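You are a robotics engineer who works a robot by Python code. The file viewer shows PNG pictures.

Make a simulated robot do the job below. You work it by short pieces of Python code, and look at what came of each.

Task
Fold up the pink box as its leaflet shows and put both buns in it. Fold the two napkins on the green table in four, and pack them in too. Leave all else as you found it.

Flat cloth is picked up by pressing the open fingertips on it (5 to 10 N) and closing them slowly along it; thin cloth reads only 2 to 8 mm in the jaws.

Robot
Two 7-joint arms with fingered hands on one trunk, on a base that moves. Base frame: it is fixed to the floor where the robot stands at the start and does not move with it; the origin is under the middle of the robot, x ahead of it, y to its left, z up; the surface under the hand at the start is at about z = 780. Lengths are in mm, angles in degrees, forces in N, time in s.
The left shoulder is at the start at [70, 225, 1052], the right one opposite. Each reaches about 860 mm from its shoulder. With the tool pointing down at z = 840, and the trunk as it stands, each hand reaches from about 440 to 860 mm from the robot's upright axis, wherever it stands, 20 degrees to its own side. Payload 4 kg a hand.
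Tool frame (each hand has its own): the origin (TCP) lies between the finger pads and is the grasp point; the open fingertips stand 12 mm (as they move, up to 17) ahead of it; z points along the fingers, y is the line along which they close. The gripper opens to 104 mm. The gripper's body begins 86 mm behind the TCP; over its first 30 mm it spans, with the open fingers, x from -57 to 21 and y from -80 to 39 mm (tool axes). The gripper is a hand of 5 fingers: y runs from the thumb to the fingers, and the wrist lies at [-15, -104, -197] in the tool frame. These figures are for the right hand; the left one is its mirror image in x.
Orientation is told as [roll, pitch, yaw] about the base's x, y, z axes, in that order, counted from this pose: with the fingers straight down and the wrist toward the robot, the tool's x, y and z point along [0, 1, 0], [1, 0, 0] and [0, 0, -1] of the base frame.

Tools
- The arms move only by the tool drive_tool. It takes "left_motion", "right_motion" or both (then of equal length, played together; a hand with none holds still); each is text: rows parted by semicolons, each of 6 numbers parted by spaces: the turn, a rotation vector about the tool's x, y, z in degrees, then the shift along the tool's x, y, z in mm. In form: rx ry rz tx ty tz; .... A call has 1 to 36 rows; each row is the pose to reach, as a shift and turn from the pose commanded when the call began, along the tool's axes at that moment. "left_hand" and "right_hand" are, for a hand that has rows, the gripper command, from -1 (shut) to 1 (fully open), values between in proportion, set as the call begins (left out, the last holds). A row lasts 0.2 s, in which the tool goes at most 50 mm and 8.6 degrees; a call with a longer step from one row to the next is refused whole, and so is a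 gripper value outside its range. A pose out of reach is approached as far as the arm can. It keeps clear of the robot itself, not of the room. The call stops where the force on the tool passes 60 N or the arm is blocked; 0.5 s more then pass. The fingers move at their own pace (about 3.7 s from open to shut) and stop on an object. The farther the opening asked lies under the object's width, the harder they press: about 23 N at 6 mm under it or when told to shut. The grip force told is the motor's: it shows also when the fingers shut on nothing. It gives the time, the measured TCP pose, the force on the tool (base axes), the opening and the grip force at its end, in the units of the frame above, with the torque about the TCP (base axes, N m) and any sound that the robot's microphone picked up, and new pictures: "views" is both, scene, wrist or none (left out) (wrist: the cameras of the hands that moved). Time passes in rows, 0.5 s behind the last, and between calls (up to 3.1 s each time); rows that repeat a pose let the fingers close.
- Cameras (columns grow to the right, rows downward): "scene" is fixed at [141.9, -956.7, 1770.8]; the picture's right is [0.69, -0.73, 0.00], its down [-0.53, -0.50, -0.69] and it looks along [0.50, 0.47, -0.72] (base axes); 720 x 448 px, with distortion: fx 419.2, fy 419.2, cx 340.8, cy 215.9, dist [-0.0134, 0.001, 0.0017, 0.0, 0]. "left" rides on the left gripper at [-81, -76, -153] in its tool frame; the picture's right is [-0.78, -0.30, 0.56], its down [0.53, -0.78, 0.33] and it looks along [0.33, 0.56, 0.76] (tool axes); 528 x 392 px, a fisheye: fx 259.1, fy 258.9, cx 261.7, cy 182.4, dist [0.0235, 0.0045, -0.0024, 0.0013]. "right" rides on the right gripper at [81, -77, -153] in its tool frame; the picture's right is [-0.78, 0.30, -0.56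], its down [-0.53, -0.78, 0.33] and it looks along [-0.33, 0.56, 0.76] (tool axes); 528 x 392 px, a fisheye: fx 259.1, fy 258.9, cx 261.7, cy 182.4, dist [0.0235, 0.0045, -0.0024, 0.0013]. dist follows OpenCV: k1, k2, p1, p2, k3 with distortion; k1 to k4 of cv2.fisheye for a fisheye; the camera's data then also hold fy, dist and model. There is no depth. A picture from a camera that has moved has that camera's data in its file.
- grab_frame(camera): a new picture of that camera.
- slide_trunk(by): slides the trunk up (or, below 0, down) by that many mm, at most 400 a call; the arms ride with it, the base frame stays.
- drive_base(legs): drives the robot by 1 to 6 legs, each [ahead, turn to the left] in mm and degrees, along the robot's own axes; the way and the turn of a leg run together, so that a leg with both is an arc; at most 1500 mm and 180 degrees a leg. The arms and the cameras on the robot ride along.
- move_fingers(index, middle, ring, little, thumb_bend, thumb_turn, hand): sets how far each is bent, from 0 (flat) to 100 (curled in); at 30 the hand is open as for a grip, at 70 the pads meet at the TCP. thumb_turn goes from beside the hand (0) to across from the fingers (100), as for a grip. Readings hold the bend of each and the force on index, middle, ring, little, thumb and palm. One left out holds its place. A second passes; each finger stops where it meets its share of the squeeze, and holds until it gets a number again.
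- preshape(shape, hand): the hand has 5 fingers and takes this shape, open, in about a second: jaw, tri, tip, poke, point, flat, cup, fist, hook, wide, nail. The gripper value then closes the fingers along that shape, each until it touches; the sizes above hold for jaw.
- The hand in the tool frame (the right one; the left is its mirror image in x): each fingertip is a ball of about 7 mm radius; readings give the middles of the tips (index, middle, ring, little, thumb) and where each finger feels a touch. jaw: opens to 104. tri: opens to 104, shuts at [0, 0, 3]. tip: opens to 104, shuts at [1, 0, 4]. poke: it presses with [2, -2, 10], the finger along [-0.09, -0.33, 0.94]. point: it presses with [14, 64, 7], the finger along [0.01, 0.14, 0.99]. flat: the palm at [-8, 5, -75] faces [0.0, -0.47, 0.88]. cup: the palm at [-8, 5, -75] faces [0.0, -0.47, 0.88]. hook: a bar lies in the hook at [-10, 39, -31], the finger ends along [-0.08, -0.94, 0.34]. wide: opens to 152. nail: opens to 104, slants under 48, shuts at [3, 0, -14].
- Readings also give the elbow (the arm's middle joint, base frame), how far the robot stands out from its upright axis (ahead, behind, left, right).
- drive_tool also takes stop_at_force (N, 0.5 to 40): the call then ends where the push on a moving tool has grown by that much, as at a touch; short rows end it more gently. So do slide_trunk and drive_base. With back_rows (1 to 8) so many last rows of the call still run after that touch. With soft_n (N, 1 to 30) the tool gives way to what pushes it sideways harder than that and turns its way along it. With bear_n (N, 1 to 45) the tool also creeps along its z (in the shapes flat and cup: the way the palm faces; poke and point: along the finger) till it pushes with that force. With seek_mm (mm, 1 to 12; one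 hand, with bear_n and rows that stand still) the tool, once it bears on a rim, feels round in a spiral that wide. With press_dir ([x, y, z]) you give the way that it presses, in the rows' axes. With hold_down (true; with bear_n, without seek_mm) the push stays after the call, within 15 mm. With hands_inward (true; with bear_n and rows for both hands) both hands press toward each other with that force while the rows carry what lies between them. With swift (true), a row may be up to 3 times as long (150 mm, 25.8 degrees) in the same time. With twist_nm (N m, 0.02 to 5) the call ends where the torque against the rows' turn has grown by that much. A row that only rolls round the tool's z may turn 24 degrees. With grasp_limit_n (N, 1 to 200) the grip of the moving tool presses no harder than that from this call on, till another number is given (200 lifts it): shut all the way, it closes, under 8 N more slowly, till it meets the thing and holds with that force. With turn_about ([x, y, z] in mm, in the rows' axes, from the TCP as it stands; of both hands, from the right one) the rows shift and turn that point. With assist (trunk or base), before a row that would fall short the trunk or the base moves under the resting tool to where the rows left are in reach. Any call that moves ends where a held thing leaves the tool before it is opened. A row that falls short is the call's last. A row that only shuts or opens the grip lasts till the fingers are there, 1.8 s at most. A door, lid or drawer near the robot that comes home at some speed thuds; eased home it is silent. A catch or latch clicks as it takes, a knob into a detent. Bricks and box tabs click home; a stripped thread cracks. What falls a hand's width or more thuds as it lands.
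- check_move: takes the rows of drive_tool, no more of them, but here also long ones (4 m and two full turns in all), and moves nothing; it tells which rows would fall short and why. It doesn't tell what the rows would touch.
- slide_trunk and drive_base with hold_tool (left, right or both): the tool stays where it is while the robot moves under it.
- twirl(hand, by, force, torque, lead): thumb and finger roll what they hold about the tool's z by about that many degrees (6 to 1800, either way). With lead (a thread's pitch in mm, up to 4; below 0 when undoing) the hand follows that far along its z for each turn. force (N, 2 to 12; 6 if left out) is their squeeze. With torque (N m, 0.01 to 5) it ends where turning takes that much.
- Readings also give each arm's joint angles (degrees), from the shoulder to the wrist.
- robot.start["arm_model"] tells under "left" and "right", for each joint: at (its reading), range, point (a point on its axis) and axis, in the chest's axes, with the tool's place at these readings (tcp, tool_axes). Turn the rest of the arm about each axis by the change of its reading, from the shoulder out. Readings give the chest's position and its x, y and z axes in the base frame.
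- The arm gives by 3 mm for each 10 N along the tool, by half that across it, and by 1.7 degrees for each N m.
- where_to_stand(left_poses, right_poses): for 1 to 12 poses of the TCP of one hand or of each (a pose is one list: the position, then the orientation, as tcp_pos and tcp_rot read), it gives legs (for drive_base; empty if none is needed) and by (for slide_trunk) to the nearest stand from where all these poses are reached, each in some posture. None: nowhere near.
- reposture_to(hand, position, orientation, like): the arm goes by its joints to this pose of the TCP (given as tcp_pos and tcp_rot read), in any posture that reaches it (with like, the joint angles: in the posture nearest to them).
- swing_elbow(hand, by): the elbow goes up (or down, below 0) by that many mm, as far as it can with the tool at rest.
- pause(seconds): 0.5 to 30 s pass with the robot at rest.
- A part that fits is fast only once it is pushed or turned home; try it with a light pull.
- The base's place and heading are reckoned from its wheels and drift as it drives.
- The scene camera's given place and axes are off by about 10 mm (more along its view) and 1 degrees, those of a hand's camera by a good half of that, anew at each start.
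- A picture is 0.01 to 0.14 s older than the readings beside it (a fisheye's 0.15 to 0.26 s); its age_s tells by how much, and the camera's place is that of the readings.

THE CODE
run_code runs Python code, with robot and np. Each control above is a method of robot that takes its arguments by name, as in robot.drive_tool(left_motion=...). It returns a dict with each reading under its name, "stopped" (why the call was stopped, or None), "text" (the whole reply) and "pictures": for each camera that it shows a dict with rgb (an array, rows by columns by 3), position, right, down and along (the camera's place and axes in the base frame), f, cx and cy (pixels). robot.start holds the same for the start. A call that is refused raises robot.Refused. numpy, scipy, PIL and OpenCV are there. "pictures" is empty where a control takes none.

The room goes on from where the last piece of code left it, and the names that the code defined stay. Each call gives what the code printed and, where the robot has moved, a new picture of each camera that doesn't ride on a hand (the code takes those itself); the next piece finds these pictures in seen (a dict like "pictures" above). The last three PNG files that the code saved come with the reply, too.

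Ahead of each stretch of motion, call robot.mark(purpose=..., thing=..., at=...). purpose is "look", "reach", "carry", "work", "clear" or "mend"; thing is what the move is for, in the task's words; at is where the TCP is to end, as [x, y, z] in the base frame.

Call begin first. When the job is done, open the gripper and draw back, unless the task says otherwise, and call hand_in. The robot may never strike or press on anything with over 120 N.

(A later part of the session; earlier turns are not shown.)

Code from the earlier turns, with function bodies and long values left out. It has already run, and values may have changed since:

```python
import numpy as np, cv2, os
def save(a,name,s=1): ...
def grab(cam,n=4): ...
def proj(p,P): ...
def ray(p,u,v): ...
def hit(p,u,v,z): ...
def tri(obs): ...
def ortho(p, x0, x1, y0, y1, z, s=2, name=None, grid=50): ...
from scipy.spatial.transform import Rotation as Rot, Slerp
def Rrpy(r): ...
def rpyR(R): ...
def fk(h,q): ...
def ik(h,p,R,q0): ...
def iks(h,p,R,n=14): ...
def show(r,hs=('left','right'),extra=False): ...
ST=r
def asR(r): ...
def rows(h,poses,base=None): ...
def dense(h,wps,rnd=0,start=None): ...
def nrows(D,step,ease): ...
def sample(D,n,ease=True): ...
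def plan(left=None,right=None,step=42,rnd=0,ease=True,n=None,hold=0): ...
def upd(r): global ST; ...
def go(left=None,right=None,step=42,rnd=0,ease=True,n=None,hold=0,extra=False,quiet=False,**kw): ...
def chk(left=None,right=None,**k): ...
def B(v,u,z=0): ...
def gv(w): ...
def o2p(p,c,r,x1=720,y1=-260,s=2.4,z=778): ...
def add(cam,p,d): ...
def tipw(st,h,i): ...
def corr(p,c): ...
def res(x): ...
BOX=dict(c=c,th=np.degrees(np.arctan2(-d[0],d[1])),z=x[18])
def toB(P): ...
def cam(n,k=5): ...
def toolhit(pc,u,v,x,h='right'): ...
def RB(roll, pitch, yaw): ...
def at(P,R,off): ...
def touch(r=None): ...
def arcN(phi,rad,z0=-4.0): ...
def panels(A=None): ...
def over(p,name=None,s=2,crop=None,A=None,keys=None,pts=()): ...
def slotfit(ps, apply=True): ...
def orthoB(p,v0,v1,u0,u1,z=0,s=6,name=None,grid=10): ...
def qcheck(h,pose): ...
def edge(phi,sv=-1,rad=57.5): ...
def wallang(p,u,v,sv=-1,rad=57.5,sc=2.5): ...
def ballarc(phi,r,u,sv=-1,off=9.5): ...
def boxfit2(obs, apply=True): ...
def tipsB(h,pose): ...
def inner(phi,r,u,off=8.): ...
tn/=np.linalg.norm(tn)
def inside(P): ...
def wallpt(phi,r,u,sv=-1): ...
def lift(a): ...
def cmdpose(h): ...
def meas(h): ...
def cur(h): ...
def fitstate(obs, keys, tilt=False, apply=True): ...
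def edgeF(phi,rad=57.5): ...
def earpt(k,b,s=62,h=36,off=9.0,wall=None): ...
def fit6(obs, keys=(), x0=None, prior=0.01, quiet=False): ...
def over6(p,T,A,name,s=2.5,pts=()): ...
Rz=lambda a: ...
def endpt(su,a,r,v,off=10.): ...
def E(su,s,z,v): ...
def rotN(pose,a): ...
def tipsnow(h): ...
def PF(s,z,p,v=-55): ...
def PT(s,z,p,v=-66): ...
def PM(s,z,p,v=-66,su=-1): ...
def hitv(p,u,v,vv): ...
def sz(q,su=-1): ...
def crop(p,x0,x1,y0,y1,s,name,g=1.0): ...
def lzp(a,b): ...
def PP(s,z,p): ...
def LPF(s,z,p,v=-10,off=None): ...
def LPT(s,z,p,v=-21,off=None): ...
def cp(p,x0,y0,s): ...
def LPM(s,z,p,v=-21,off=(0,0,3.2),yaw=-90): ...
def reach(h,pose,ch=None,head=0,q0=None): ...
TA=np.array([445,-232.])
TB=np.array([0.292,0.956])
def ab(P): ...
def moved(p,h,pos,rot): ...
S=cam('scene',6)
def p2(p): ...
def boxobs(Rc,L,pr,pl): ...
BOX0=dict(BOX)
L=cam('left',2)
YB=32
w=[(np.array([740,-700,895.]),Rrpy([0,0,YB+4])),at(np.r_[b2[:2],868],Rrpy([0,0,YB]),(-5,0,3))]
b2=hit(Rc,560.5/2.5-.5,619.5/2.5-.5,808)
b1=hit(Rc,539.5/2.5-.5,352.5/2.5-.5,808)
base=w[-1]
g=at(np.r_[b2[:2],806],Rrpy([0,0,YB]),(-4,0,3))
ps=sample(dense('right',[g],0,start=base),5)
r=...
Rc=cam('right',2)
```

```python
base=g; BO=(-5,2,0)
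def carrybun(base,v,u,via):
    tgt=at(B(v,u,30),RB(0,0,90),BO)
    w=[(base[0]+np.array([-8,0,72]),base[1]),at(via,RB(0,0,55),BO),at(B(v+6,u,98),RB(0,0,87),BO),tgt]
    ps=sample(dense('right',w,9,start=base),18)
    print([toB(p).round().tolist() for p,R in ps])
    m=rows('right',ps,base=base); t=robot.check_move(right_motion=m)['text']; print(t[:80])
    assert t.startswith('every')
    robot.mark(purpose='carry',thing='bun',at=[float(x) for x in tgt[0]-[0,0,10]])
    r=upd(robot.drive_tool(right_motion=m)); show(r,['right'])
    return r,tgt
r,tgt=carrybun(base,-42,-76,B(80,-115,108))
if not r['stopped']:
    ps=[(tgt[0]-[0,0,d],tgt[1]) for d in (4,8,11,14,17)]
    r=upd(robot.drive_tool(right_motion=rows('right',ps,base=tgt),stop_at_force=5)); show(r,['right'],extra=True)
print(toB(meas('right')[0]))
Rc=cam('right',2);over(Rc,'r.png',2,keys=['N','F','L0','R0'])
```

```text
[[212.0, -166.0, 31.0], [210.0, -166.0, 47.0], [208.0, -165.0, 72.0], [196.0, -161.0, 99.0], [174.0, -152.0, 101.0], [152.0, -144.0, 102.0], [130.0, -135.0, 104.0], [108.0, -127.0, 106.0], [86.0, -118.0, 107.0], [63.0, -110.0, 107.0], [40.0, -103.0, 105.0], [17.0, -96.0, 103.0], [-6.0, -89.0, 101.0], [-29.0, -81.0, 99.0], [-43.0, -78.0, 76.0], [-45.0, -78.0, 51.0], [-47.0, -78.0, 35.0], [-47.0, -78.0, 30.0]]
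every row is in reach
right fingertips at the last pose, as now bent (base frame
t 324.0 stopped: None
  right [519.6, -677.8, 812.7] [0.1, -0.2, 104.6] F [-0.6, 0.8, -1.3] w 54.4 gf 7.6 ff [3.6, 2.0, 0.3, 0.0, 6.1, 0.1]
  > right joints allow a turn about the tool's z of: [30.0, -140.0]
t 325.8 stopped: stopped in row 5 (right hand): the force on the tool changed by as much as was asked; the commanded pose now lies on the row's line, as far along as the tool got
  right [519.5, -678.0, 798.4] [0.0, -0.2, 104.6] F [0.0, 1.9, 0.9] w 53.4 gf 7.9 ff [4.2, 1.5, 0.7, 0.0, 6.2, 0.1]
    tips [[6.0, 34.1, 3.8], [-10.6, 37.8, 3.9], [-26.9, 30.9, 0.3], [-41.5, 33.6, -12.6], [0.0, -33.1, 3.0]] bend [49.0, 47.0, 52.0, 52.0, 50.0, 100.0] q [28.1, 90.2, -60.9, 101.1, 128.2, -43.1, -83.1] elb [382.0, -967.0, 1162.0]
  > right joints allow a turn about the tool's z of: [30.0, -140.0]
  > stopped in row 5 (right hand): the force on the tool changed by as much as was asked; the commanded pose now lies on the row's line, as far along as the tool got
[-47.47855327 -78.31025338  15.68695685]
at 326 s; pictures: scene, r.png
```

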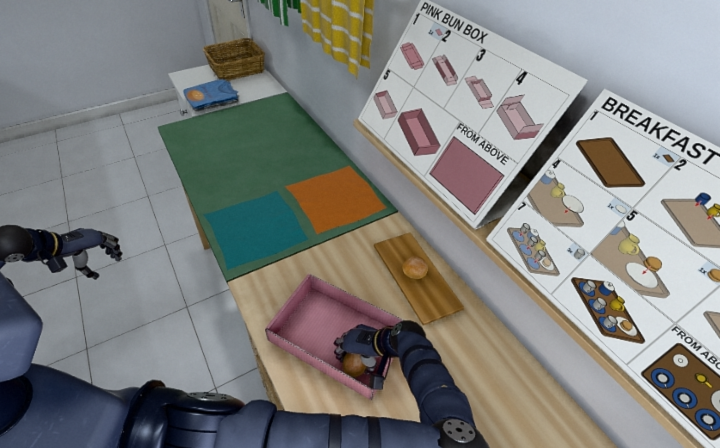

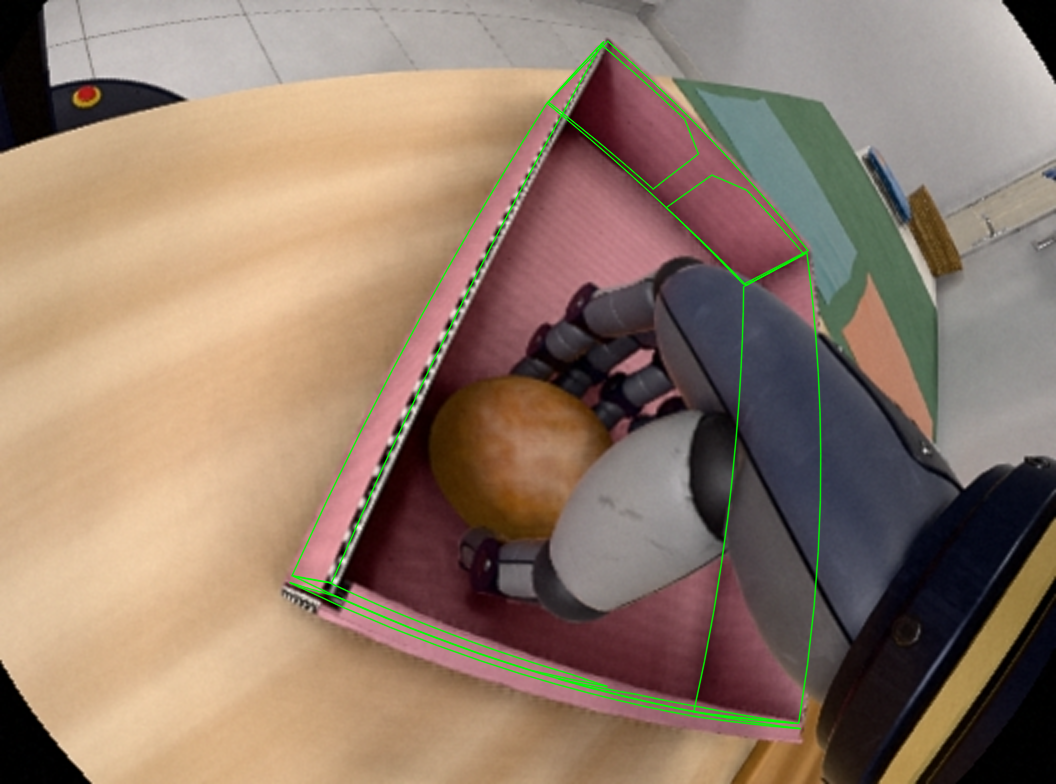

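```python
base=meas('right'); YB=34
pre=[base]*4+[(base[0]+[0,0,6],base[1])]
w=[(base[0]+np.array([0,0,78]),RB(0,0,86)),(np.array([720,-630,890.]),Rrpy([0,0,52])),at(np.r_[b1[:2],866],Rrpy([0,0,YB]),(-4,0,3))]
ps=pre+sample(dense('right',w,9,start=pre[-1]),16)
m=rows('right',ps,base=base); t=robot.check_move(right_motion=m)['text']; print(t[:80]); assert t.startswith('every')
robot.mark(purpose='reach',thing='second bun',at=[float(b1[0]),float(b1[1]),809])
r=upd(robot.drive_tool(right_motion=m,right_hand=gv(88))); show(r,['right'],extra=True)
Rc=cam('right',4);over(Rc,'r.png',2.5,keys=['X'],pts=[b1])
S=cam('scene',3);crop(S,250,430,260,410,6,'s.png')
```

```text
every row is in reach
right fingertips at the last pose, as now bent (base frame
t 331.2 stopped: None
  right [844.5, -597.6, 868.7] [-0.1, 0.3, 34.5] F [-1.8, 1.0, -0.5] w 88.4 gf 0.1 ff [0.1, 0.0, 0.0, 0.0, 0.0, 0.1]
    tips [[6.0, 50.7, 5.0], [-10.7, 51.3, 4.2], [-26.7, 51.3, 1.2], [-42.2, 52.6, -15.9], [-0.8, -51.7, 2.9]] bend [36.0, 36.0, 36.0, 36.0, 36.0, 98.0] q [63.2, 49.2, -49.8, 40.4, 72.4, -52.9, -13.5] elb [477.0, -777.0, 1081.0]
  > right joints allow a turn about the tool's z of: [80.0, -10.0]
at 331 s; pictures: scene, r.png, s.png
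```

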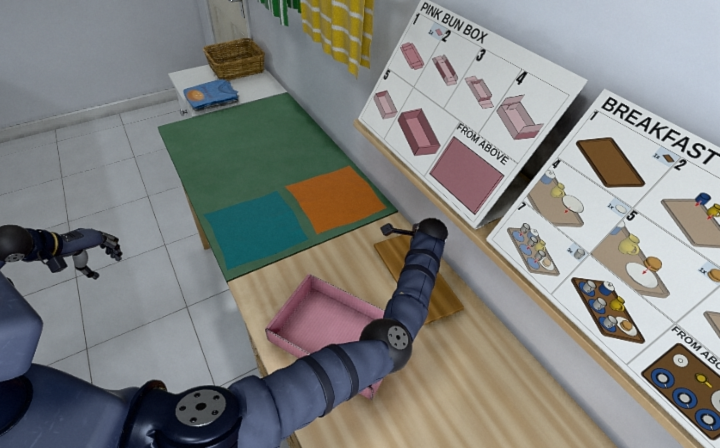

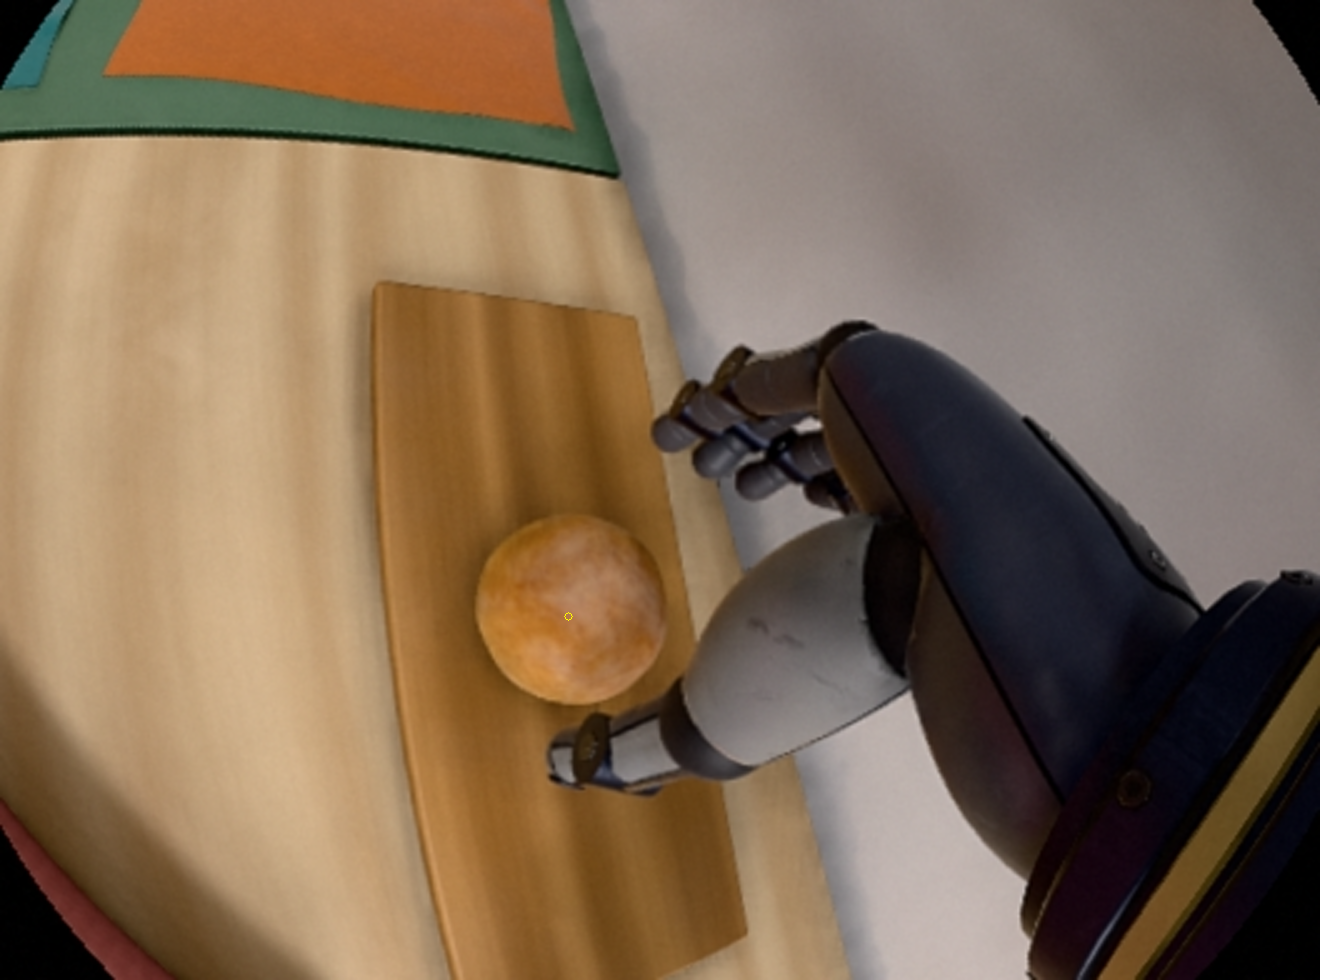

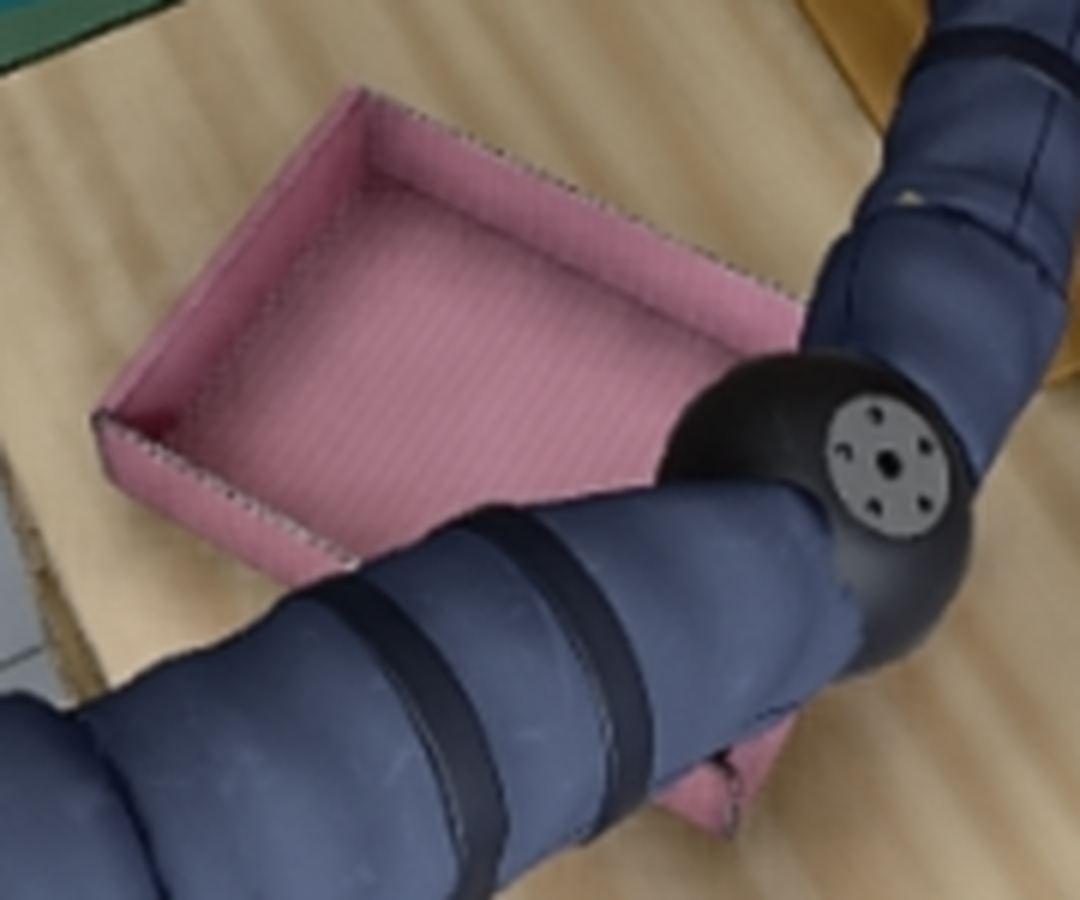

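```python
b1=hit(Rc,571.5/2.5-.5,610/2.5-.5,808);print(b1)
base=w[-1]
g=at(np.r_[b1[:2],806],Rrpy([0,0,YB]),(-4,0,3))
ps=sample(dense('right',[g],0,start=base),5)
m=rows('right',ps,base=base); t=robot.check_move(right_motion=m)['text']; print(t[:200]); assert t.startswith('every')
r=upd(robot.drive_tool(right_motion=m)); show(r,['right'])
if not r['stopped']:
    r=upd(robot.drive_tool(right_motion='0 0 0 0 0 0',right_hand=-1,grasp_limit_n=5)); show(r,['right'],extra=True); touch()
Rc=cam('right',2);save(Rc['rgb'],'r.png',2)
```

```text
[ 849.48950782 -602.84231622  808.        ]
every row is in reach
right fingertips at the last pose, as now bent (base frame): [[886.0, -564.0, 804.0], [895.0, -578.0, 804.0], [904.0, -591.0, 808.0], [914.0, -603.0, 825.0], [804.0, -626.0, 806.
t 332.7 stopped: None
  right [846.7, -596.9, 808.5] [-0.2, 0.2, 34.5] F [0.3, 0.9, -0.3] w 88.4 gf 0.2 ff [0.0, 0.1, 0.0, 0.0, 0.0, 0.0]
  > right joints allow a turn about the tool's z of: [70.0, 0.0]
t 334.4 stopped: None
  right [846.7, -597.2, 808.5] [-0.2, 0.2, 34.5] F [0.1, 1.5, -0.2] w 62.2 gf 4.9 ff [1.5, 1.5, 0.3, 0.1, 3.7, 0.0]
    tips [[6.6, 35.7, 4.1], [-10.3, 39.6, 3.3], [-27.2, 35.7, 1.3], [-42.7, 35.8, -12.3], [0.7, -39.4, 2.9]] bend [47.0, 44.0, 48.0, 50.0, 46.0, 99.0] q [60.6, 43.3, -47.6, 29.3, 74.6, -46.5, -22.0] elb [474.0, -748.0, 1061.0]
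  > right joints allow a turn about the tool's z of: [70.0, 0.0]
['right_touch: [[3.1, 32.5, 2.4], [-11.1, 35.4, 3.0], [-23.7, 31.2, 1.5], -, [-0.7, -33.4, 3.9]]']
at 334 s; pictures: scene, r.png
```

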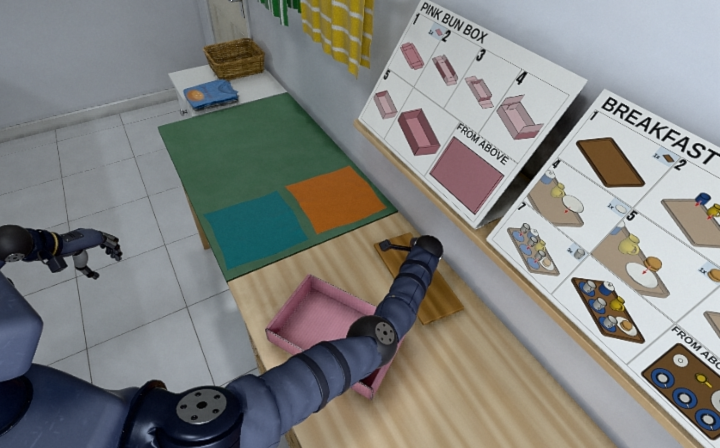

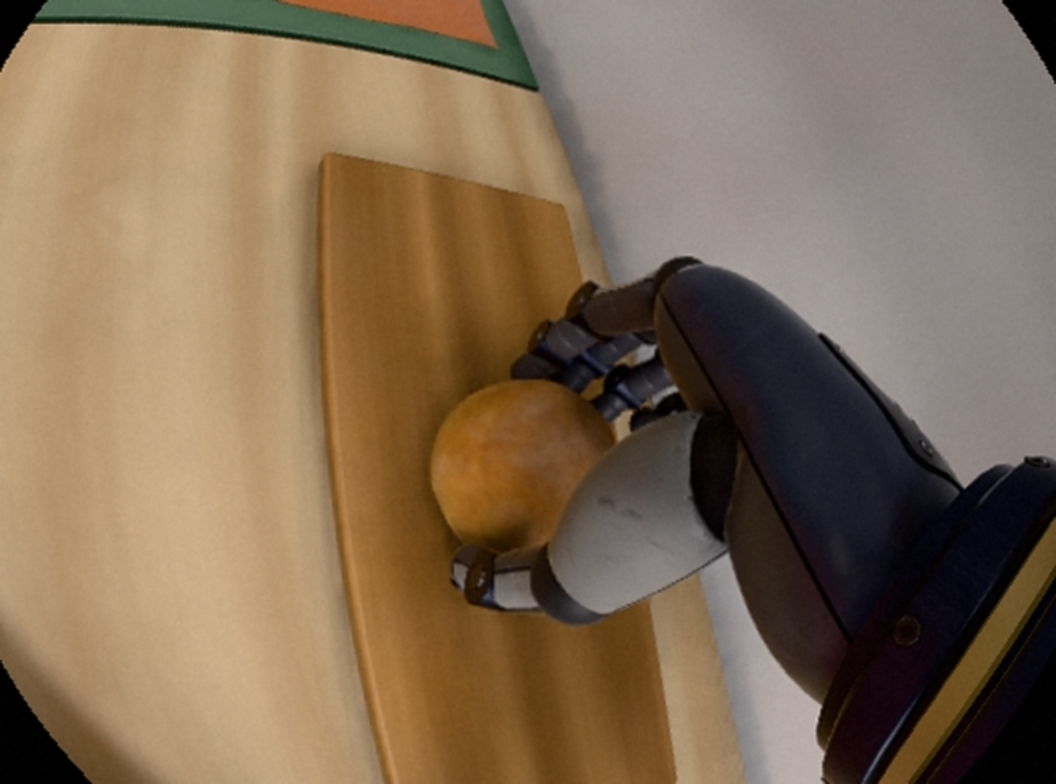

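```python
BO=(-5,-1,0)
r,tgt=carrybun(g,44,-80,B(160,-85,105))
if not r['stopped']:
    ps=[(tgt[0]-[0,0,d],tgt[1]) for d in (4,8,11,13,15)]
    r=upd(robot.drive_tool(right_motion=rows('right',ps,base=tgt),stop_at_force=5)); show(r,['right'],extra=True)
print(toB(meas('right')[0]))
Rc=cam('right',2);over(Rc,'r.png',2,keys=['N','F','L0','R0'])
```

```text
[[289.0, -86.0, 31.0], [287.0, -86.0, 46.0], [285.0, -85.0, 71.0], [273.0, -84.0, 98.0], [252.0, -84.0, 100.0], [230.0, -83.0, 101.0], [208.0, -83.0, 102.0], [186.0, -82.0, 103.0], [164.0, -82.0, 105.0], [142.0, -81.0, 104.0], [121.0, -80.0, 103.0], [99.0, -80.0, 101.0], [77.0, -79.0, 100.0], [55.0, -79.0, 99.0], [43.0, -79.0, 75.0], [41.0, -79.0, 50.0], [39.0, -79.0, 35.0], [39.0, -79.0, 30.0]]
every row is in reach
right fingertips at the last pose, as now bent (base frame
t 338.5 stopped: None
  right [603.3, -655.5, 812.2] [0.0, 0.1, 104.9] F [-0.4, 2.3, 1.2] w 54.7 gf 4.9 ff [1.8, 1.5, 0.0, 0.1, 3.6, 0.0]
  > right joints allow a turn about the tool's z of: [40.0, -120.0]
t 340.2 stopped: stopped in row 5 (right hand): the force on the tool changed by as much as was asked; the commanded pose now lies on the row's line, as far along as the tool got
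  right [603.4, -655.0, 800.3] [-0.1, 0.2, 104.9] F [0.8, 0.8, 2.9] w 37.7 gf 5.4 ff [2.1, 0.1, 0.0, 2.2, 3.3, 0.0]
    tips [[5.7, 23.2, 3.2], [-11.0, 25.7, 3.0], [-26.9, 33.9, 1.7], [-43.9, 25.8, -12.2], [1.0, -25.2, 3.1]] bend [59.0, 56.0, 50.0, 57.0, 55.0, 100.0] q [28.0, 74.8, -44.0, 81.3, 116.5, -61.4, -79.7] elb [406.0, -929.0, 1091.0]
  > right joints allow a turn about the tool's z of: [40.0, -120.0]
  > stopped in row 5 (right hand): the force on the tool changed by as much as was asked; the commanded pose now lies on the row's line, as far along as the tool got
[ 39.51423066 -77.62794469  17.58695685]
at 340 s; pictures: scene, r.png
```

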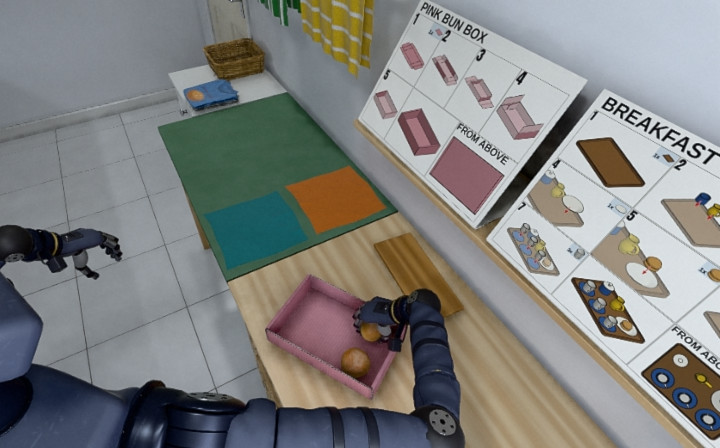

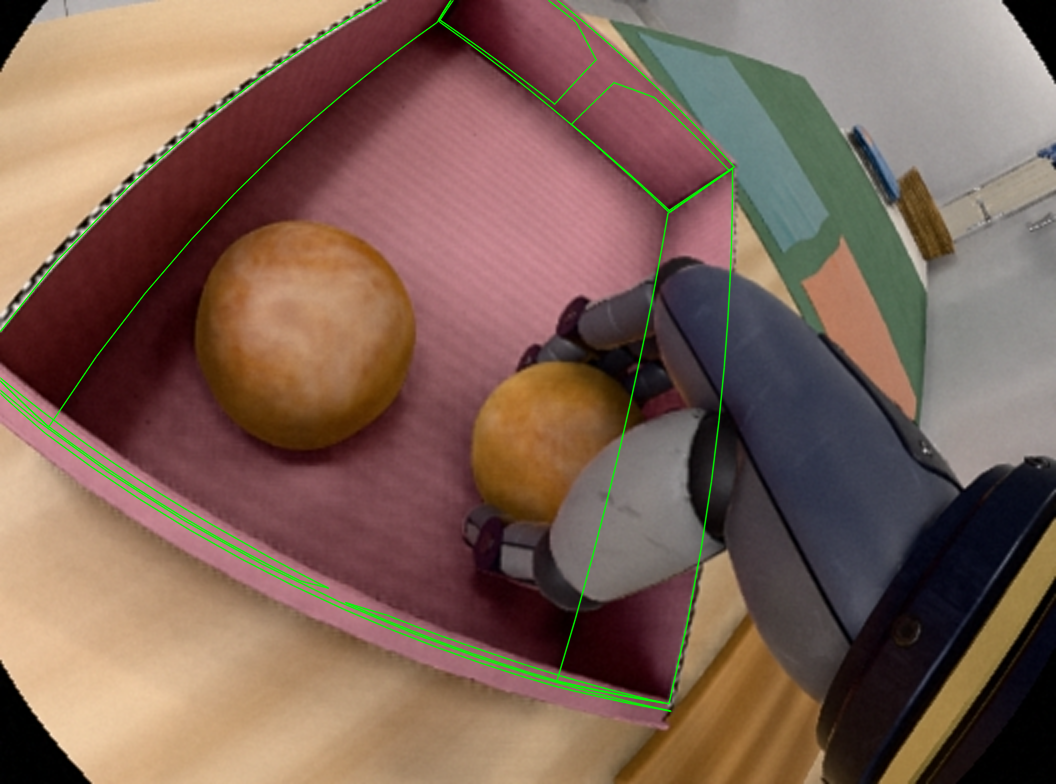

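```python
robot.mark(purpose='clear',thing='second bun',at=[float(x) for x in meas('right')[0]])
r=upd(robot.drive_tool(right_motion='0 0 0 0 0 0',right_hand=gv(88))); show(r,['right'],extra=True); touch()
Rc=cam('right',2);over(Rc,'r.png',2,keys=['N','F','L0','R0'])
S=cam('scene',3);crop(S,250,430,260,410,6,'s.png')
```

```text
t 341.6 stopped: None
  right [603.5, -655.0, 800.0] [0.0, 0.1, 104.9] F [0.9, 1.1, 1.2] w 86.7 gf 0.0 ff [0.1, 0.1, 0.1, 0.0, 0.0, 0.1]
    tips [[7.2, 51.2, 3.3], [-11.0, 51.2, 3.7], [-27.1, 51.9, 0.3], [-42.8, 51.4, -16.0], [0.0, -51.7, 3.4]] bend [36.0, 36.0, 36.0, 36.0, 37.0, 98.0] q [28.0, 74.8, -44.0, 81.2, 116.6, -61.5, -79.7] elb [406.0, -928.0, 1090.0]
  > right joints allow a turn about the tool's z of: [40.0, -120.0]
[]
at 342 s; pictures: scene, r.png, s.png
```

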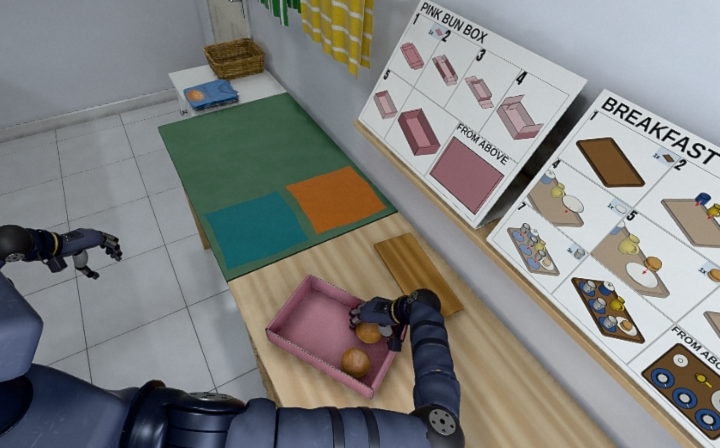

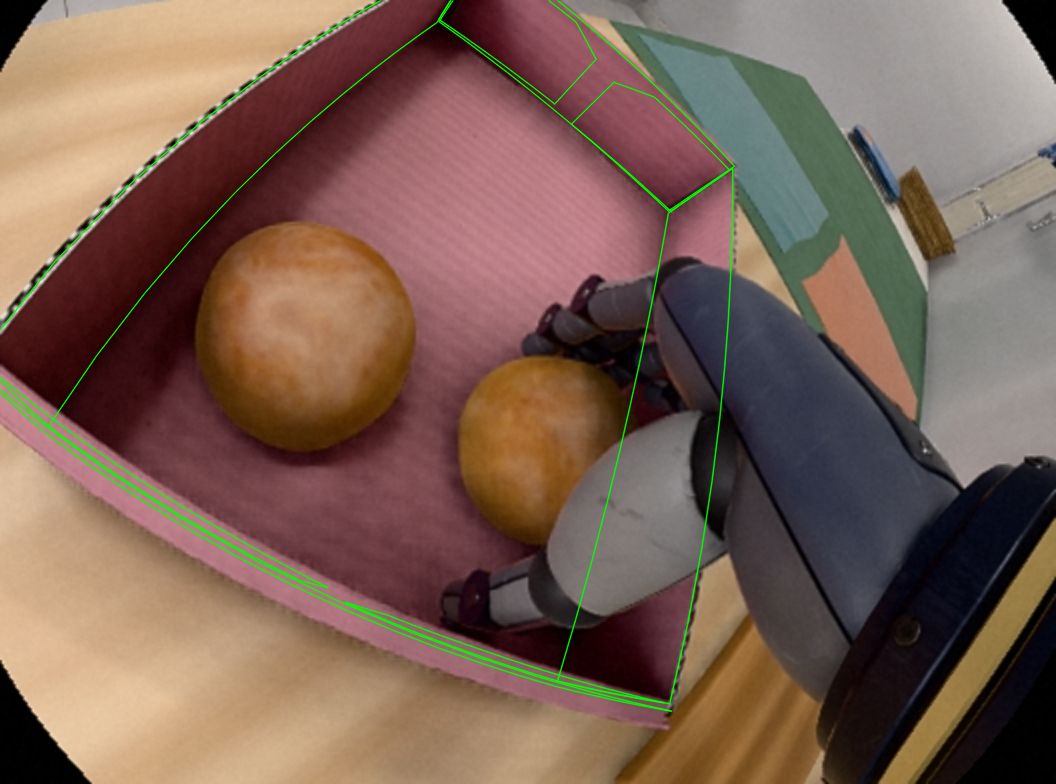

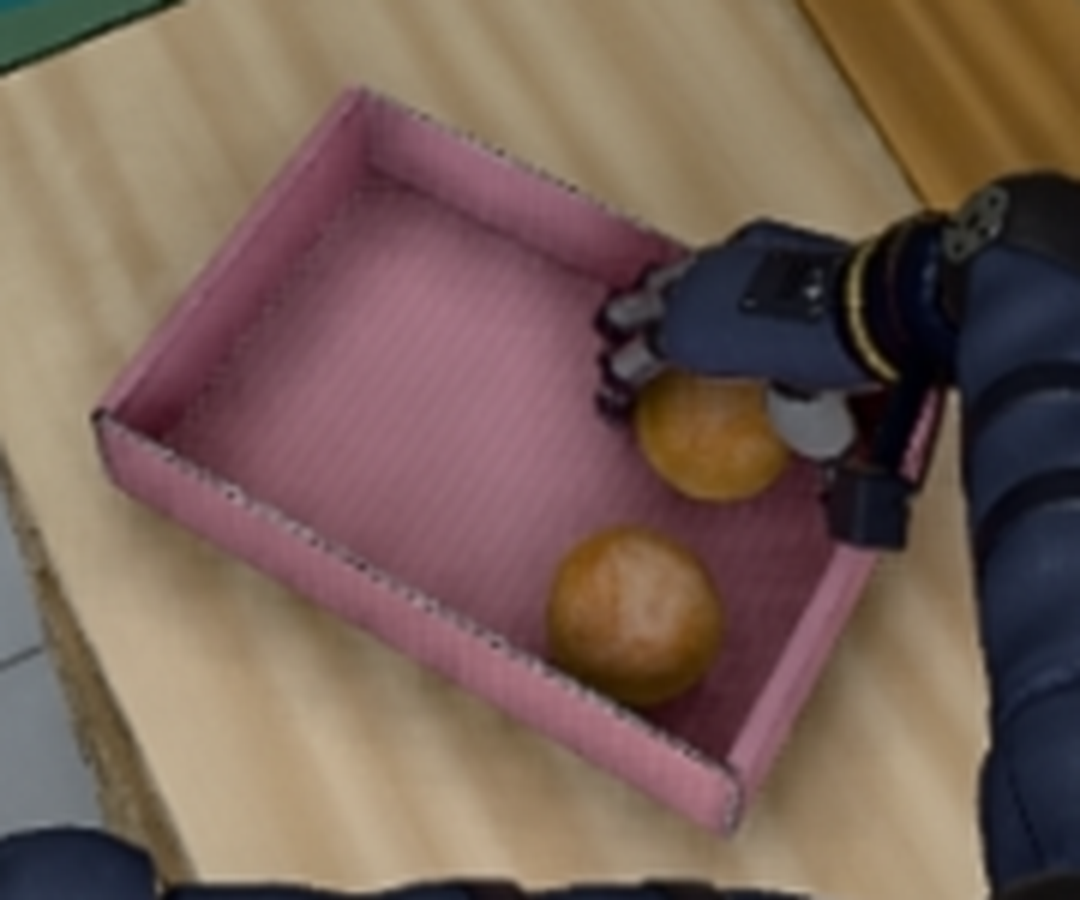

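```python
def rr(h,fwd,lat,z,pitch,yaw,dz,q0=None):
    sg=1 if h=='left' else -1
    R=Rot.from_euler('y',pitch,degrees=True).as_matrix()@Rrpy([0,0,yaw]) if abs(yaw)<45 else Rrpy([0,pitch,yaw])
    q,e,el=reach(h,(np.array([fwd,lat,z]),R),(0,0,1172+dz),0,q0=q0 or [35,40,-35,90,50,-60,0]); return q.tolist(),float(e),el.tolist()
print(ST['left_joint angles'])
for D in (450,490):
  for dz in (0,-60):
    print('D',D,'dz',dz)
    print(' far pick',rr('right',D+268,-110,796,0,12,dz))
    print(' top',rr('right',D+150,-110,905,-20,12,dz))
    print(' lay',rr('right',D+15,-110,808,-45,12,dz))
    print(' lay60',rr('right',D+15,-110,815,-60,12,dz))
    print(' orange',rr('right',D+335,-110,796,0,12,dz))
    print(' f2 pick',rr('right',D+85,115,798,0,90,dz))
    print(' f2 lay',rr('right',D+85,-135,812,-45,90,dz))
    print(' f2 mid',rr('right',D+85,0,798,0,90,dz))
    print(' box',rr('right',D+175,-440,812,0,30,dz),rr('right',D+175,-440,812,0,120,dz))
```

```text
[45.1, 64.2, -43.4, 130.2, 57.5, -69.3, 34.0]
D 450 dz 0
 far pick ([52.0, 11.0, -43.0, 57.0, 29.0, -59.0, 18.0], 0.0, [337.0, -276.0, 984.0])
 top ([31.0, 23.0, -35.0, 111.0, 8.0, -73.0, 30.0], 0.0, [243.0, -341.0, 915.0])
 lay ([-26.0, -9.0, -9.0, 120.0, 3.0, -14.0, -24.0], 0.0, [-54.0, -170.0, 871.0])
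 lay60 ([-26.0, -1.0, -14.0, 111.0, 22.0, 11.0, -39.0], 0.0, [-56.0, -216.0, 866.0])
 orange ([71.0, -5.0, -43.0, 7.0, 42.0, -39.0, -3.0], 3.9, [385.0, -185.0, 1079.0])
 f2 pick ([49.0, -1.0, -52.0, 64.0, 63.0, -71.0, -46.0], 0.0, [328.0, -205.0, 967.0])
 f2 lay ([29.0, 18.0, -7.0, 59.0, 101.0, -93.0, -92.0], 0.0, [242.0, -324.0, 908.0])
 f2 mid ([45.0, 15.0, -48.0, 77.0, 70.0, -76.0, -50.0], 0.0, [309.0, -296.0, 955.0])
 box ([40.0, 46.0, -23.0, 61.0, 73.0, -64.0, -41.0], 0.0, [235.0, -456.0, 1003.0]) ([72.0, 27.0, -33.0, 7.0, 62.0, -100.0, -143.0], 44.2, [360.0, -365.0, 1098.0])
D 450 dz -60
 far pick ([56.0, 13.0, -43.0, 63.0, 31.0, -67.0, 19.0], 0.0, [347.0, -287.0, 942.0])
 top ([39.0, 24.0, -36.0, 114.0, 13.0, -81.0, 31.0], 0.0, [276.0, -346.0, 884.0])
 lay ([-24.0, -7.0, -13.0, 130.0, -9.0, -26.0, -11.0], 0.0, [-44.0, -182.0, 805.0])
 lay60 ([-27.0, -6.0, -12.0, 123.0, 14.0, -0.0, -35.0], 0.0, [-63.0, -188.0, 811.0])
 orange ([70.0, 2.0, -44.0, 26.0, 38.0, -53.0, 5.0], 0.0, [385.0, -221.0, 1012.0])
 f2 pick ([54.0, 0.0, -52.0, 70.0, 65.0, -77.0, -40.0], 0.0, [344.0, -211.0, 927.0])
 f2 lay ([30.0, 20.0, -7.0, 70.0, 103.0, -92.0, -82.0], 0.0, [241.0, -336.0, 852.0])
 f2 mid ([50.0, 16.0, -47.0, 82.0, 72.0, -81.0, -44.0], 0.0, [324.0, -302.0, 915.0])
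 box ([44.0, 49.0, -23.0, 66.0, 73.0, -70.0, -36.0], 0.0, [237.0, -468.0, 963.0]) ([78.0, 27.0, -33.0, 7.0, 60.0, -107.0, -141.0], 36.9, [365.0, -367.0, 1066.0])
D 490 dz 0
 far pick ([60.0, 5.0, -44.0, 36.0, 34.0, -51.0, 10.0], 0.0, [364.0, -240.0, 1022.0])
 top ([36.0, 21.0, -36.0, 102.0, 10.0, -69.0, 28.0], 0.0, [266.0, -331.0, 928.0])
 lay ([-18.0, -9.0, -9.0, 115.0, 0.0, -16.0, -20.0], 0.0, [-13.0, -172.0, 857.0])
 lay60 ([-19.0, -2.0, -12.0, 107.0, 21.0, 8.0, -38.0], 0.0, [-19.0, -208.0, 854.0])
 orange ([71.0, -4.0, -43.0, 7.0, 41.0, -34.0, -3.0], 34.1, [384.0, -186.0, 1078.0])
 f2 pick ([54.0, -6.0, -48.0, 50.0, 63.0, -71.0, -55.0], 0.0, [342.0, -176.0, 990.0])
 f2 lay ([39.0, 15.0, -7.0, 43.0, 97.0, -95.0, -98.0], 0.0, [288.0, -308.0, 938.0])
 f2 mid ([49.0, 10.0, -46.0, 65.0, 70.0, -77.0, -57.0], 0.0, [328.0, -269.0, 970.0])
 box ([50.0, 39.0, -25.0, 45.0, 70.0, -65.0, -48.0], 0.0, [282.0, -426.0, 1017.0]) ([73.0, 26.0, -35.0, 7.0, 64.0, -95.0, -142.0], 67.8, [364.0, -358.0, 1102.0])
D 490 dz -60
 far pick ([63.0, 8.0, -44.0, 45.0, 34.0, -60.0, 13.0], 0.0, [369.0, -256.0, 974.0])
 top ([43.0, 22.0, -36.0, 105.0, 15.0, -77.0, 29.0], 0.0, [294.0, -337.0, 896.0])
 lay ([-15.0, -5.0, -13.0, 124.0, -11.0, -29.0, -6.0], 0.0, [1.0, -194.0, 790.0])
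 lay60 ([11.0, 38.0, -59.0, 118.0, -70.0, -55.0, 85.0], 0.0, [131.0, -416.0, 849.0])
 orange ([76.0, -5.0, -41.0, 7.0, 40.0, -41.0, -3.0], 22.8, [392.0, -186.0, 1048.0])
 f2 pick ([58.0, -4.0, -48.0, 57.0, 65.0, -77.0, -48.0], 0.0, [354.0, -186.0, 948.0])
 f2 lay ([38.0, 17.0, -7.0, 56.0, 100.0, -94.0, -87.0], 0.0, [280.0, -321.0, 876.0])
 f2 mid ([53.0, 12.0, -45.0, 70.0, 71.0, -82.0, -51.0], 0.0, [340.0, -277.0, 929.0])
 box ([53.0, 42.0, -25.0, 52.0, 70.0, -70.0, -42.0], 0.0, [280.0, -440.0, 975.0]) ([79.0, 26.0, -35.0, 7.0, 62.0, -102.0, -140.0], 60.9, [368.0, -361.0, 1070.0])
at 342 s; pictures: none, as the robot has not moved
```

```python
def toNow(P):
    d=BOX['th']-BOX0['th']; M=Rot.from_euler('z',d,degrees=True).as_matrix(); P=np.asarray(P,float)
    Q=np.r_[P[:2]-BOX0['c'],P[2] if len(P)>2 else 0]; return M@Q+np.r_[BOX['c'],0]
base=meas('right'); hd=38.5; Rh=Rot.from_euler('z',hd,degrees=True).as_matrix(); pk=Rh@np.array([470,-210,960.])+[-30.4,-587.5,0]
w=[(base[0]+np.array([0,0,85]),RB(0,0,86)),(pk,Rrpy([0,-5,hd+24]))]
ps=sample(dense('right',w,10,start=base),11)
m=rows('right',ps,base=base); t=robot.check_move(right_motion=m)['text']; print(t[:80]); assert t.startswith('every')
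robot.mark(purpose='clear',thing='second bun',at=[float(x) for x in pk])
r=upd(robot.drive_tool(right_motion=m)); show(r,['right'],extra=True)
Rc=cam('right',3);save(Rc['rgb'],'r.png',2)
S=cam('scene',8);crop(S,190,430,150,410,4,'s.png')
G=toNow(np.r_[TA-420*tn[:2]+150*TB,0]); d=G[:2]-[-30.4,-587.5]; dirn=np.degrees(np.arctan2(d[1],d[0])); print(G,dirn,np.linalg.norm(d),np.degrees(np.arctan2(tn[1],tn[0])))
```

```text
every row is in reach
right fingertips at the last pose, as now bent (base frame
t 344.3 stopped: None
  right [467.5, -460.1, 960.7] [0.1, -5.0, 62.5] F [0.1, -0.2, -2.4] w 86.7 gf 0.1 ff [0.0, 0.0, 0.0, 0.1, 0.0, 0.1]
    tips [[7.2, 51.2, 3.3], [-11.0, 51.2, 3.7], [-26.7, 50.2, -0.1], [-42.8, 51.4, -16.0], [0.0, -51.7, 3.4]] bend [36.0, 36.0, 36.0, 36.0, 37.0, 98.0] q [44.3, 65.0, -43.1, 131.7, 55.9, -69.3, 34.9] elb [438.0, -876.0, 1074.0]
  > right joints allow a turn about the tool's z of: [120.0, -210.0]
[78.73284598 35.09100471  0.        ] 80.05773425066218 632.0834891150542 -16.985697470947464
at 344 s; pictures: scene, r.png, s.png
```

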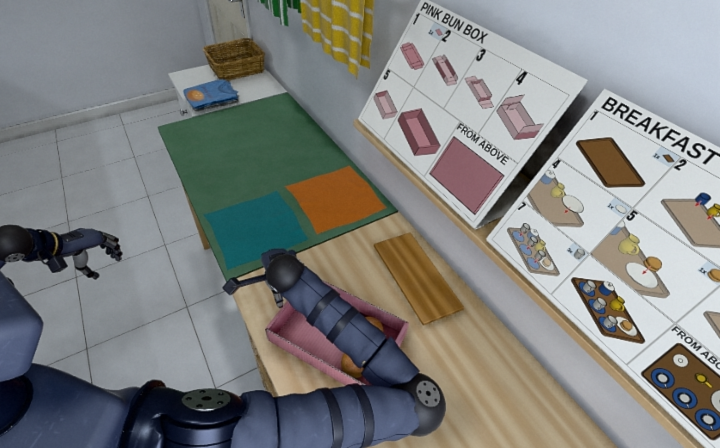

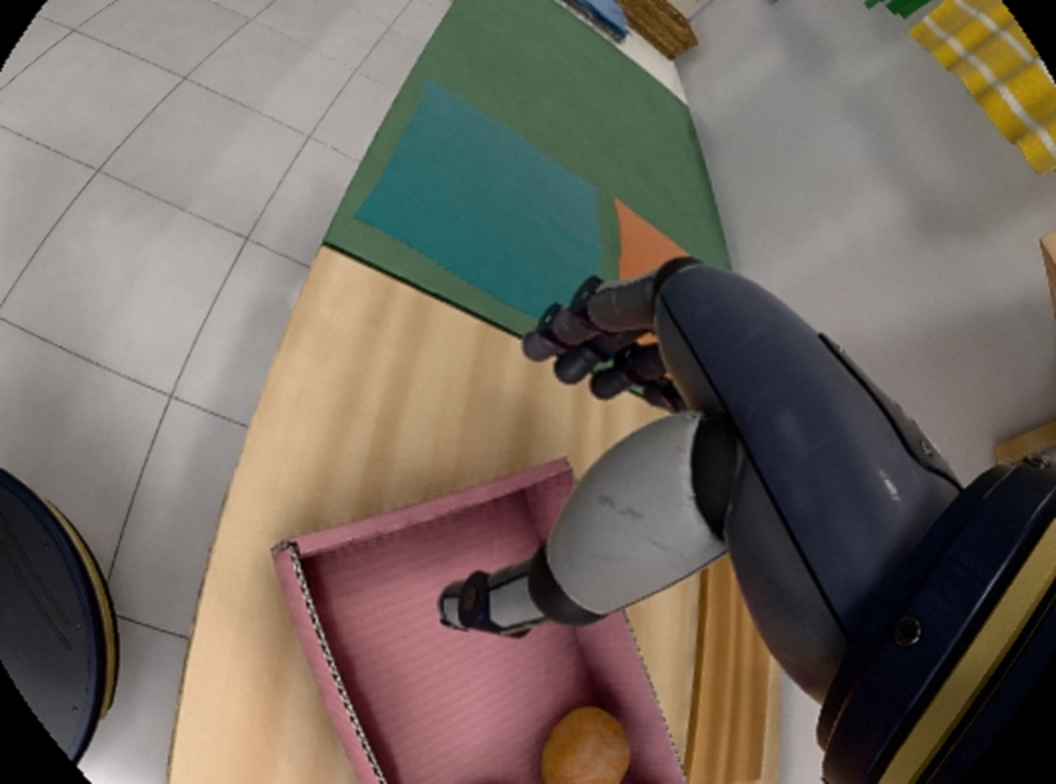

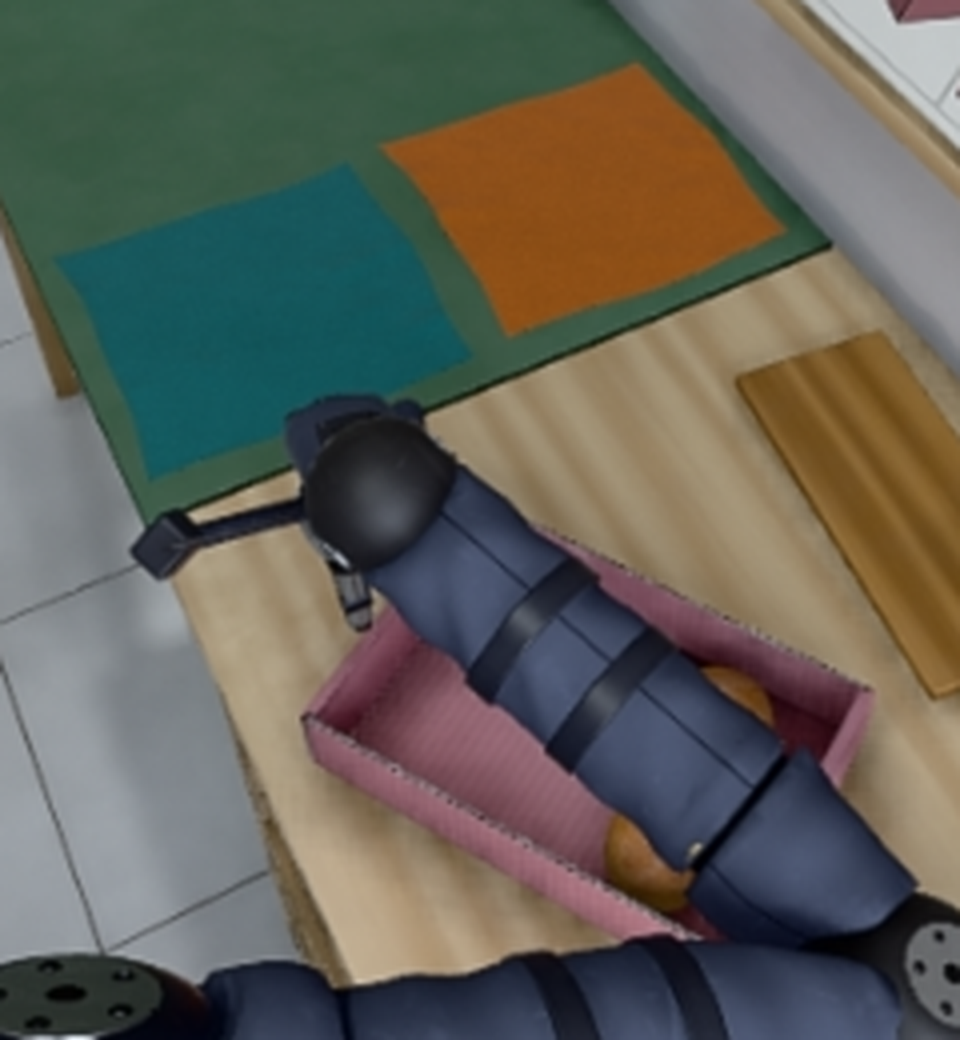

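```python
Sref=S
robot.mark(purpose='reach',thing='napkins on the green table',at=[590,-340,960])
r=upd(robot.drive_base(legs=[[0,41.6],[632,0],[0,-96.3]])); show(r,extra=True); print([l for l in r['text'].split('\n') if l.startswith(('robot x','chest','stands'))])
Rc=cam('right',6);L=cam('left',6);S=cam('scene',6)
save(Rc['rgb'],'r.png',2.5); save(L['rgb'],'l.png',2.5)
```

```text
t 353.9 stopped: None
  left [598.2, 101.2, 960.1] [-1.1, -4.4, -43.0] F [1.3, -4.2, 1.1] w 45.9 gf 0.1 ff [0.1, 0.0, 0.0, 0.0, 0.0, 0.0]
    tips [[-5.3, 29.9, 4.1], [10.2, 30.0, 4.2], [28.3, 29.8, -0.1], [42.9, 31.8, -11.5], [-0.3, -31.3, 2.6]] bend [52.0, 52.0, 53.0, 52.0, 52.0, 100.0] q [45.1, 64.2, -43.4, 130.2, 57.5, -69.3, 34.0] elb [429.0, 482.0, 1072.0]
  right [460.5, -294.8, 960.4] [0.1, -5.0, 5.7] F [0.0, 0.5, -1.0] w 86.7 gf 0.0 ff [0.1, 0.1, 0.0, 0.1, 0.0, 0.1]
    tips [[7.2, 51.2, 3.3], [-11.0, 51.2, 3.7], [-26.7, 50.2, -0.1], [-42.8, 51.4, -16.0], [0.0, -51.7, 3.4]] bend [36.0, 36.0, 36.0, 36.0, 37.0, 98.0] q [44.2, 65.0, -43.0, 131.7, 56.0, -69.2, 34.8] elb [95.0, -497.0, 1073.0]
['robot x, y, heading: [83.8, 54.1, -18.6]', 'stands out: [540.0, 270.0, 590.0, 590.0]', 'chest position: [84.0, 54.1, 1172.2]', 'chest axes: [[0.9477, -0.3191, -0.0001], [0.3191, 0.9477, -0.0003], [0.0002, 0.0002, 1.0]]']
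at 354 s; pictures: scene, r.png, l.png
```

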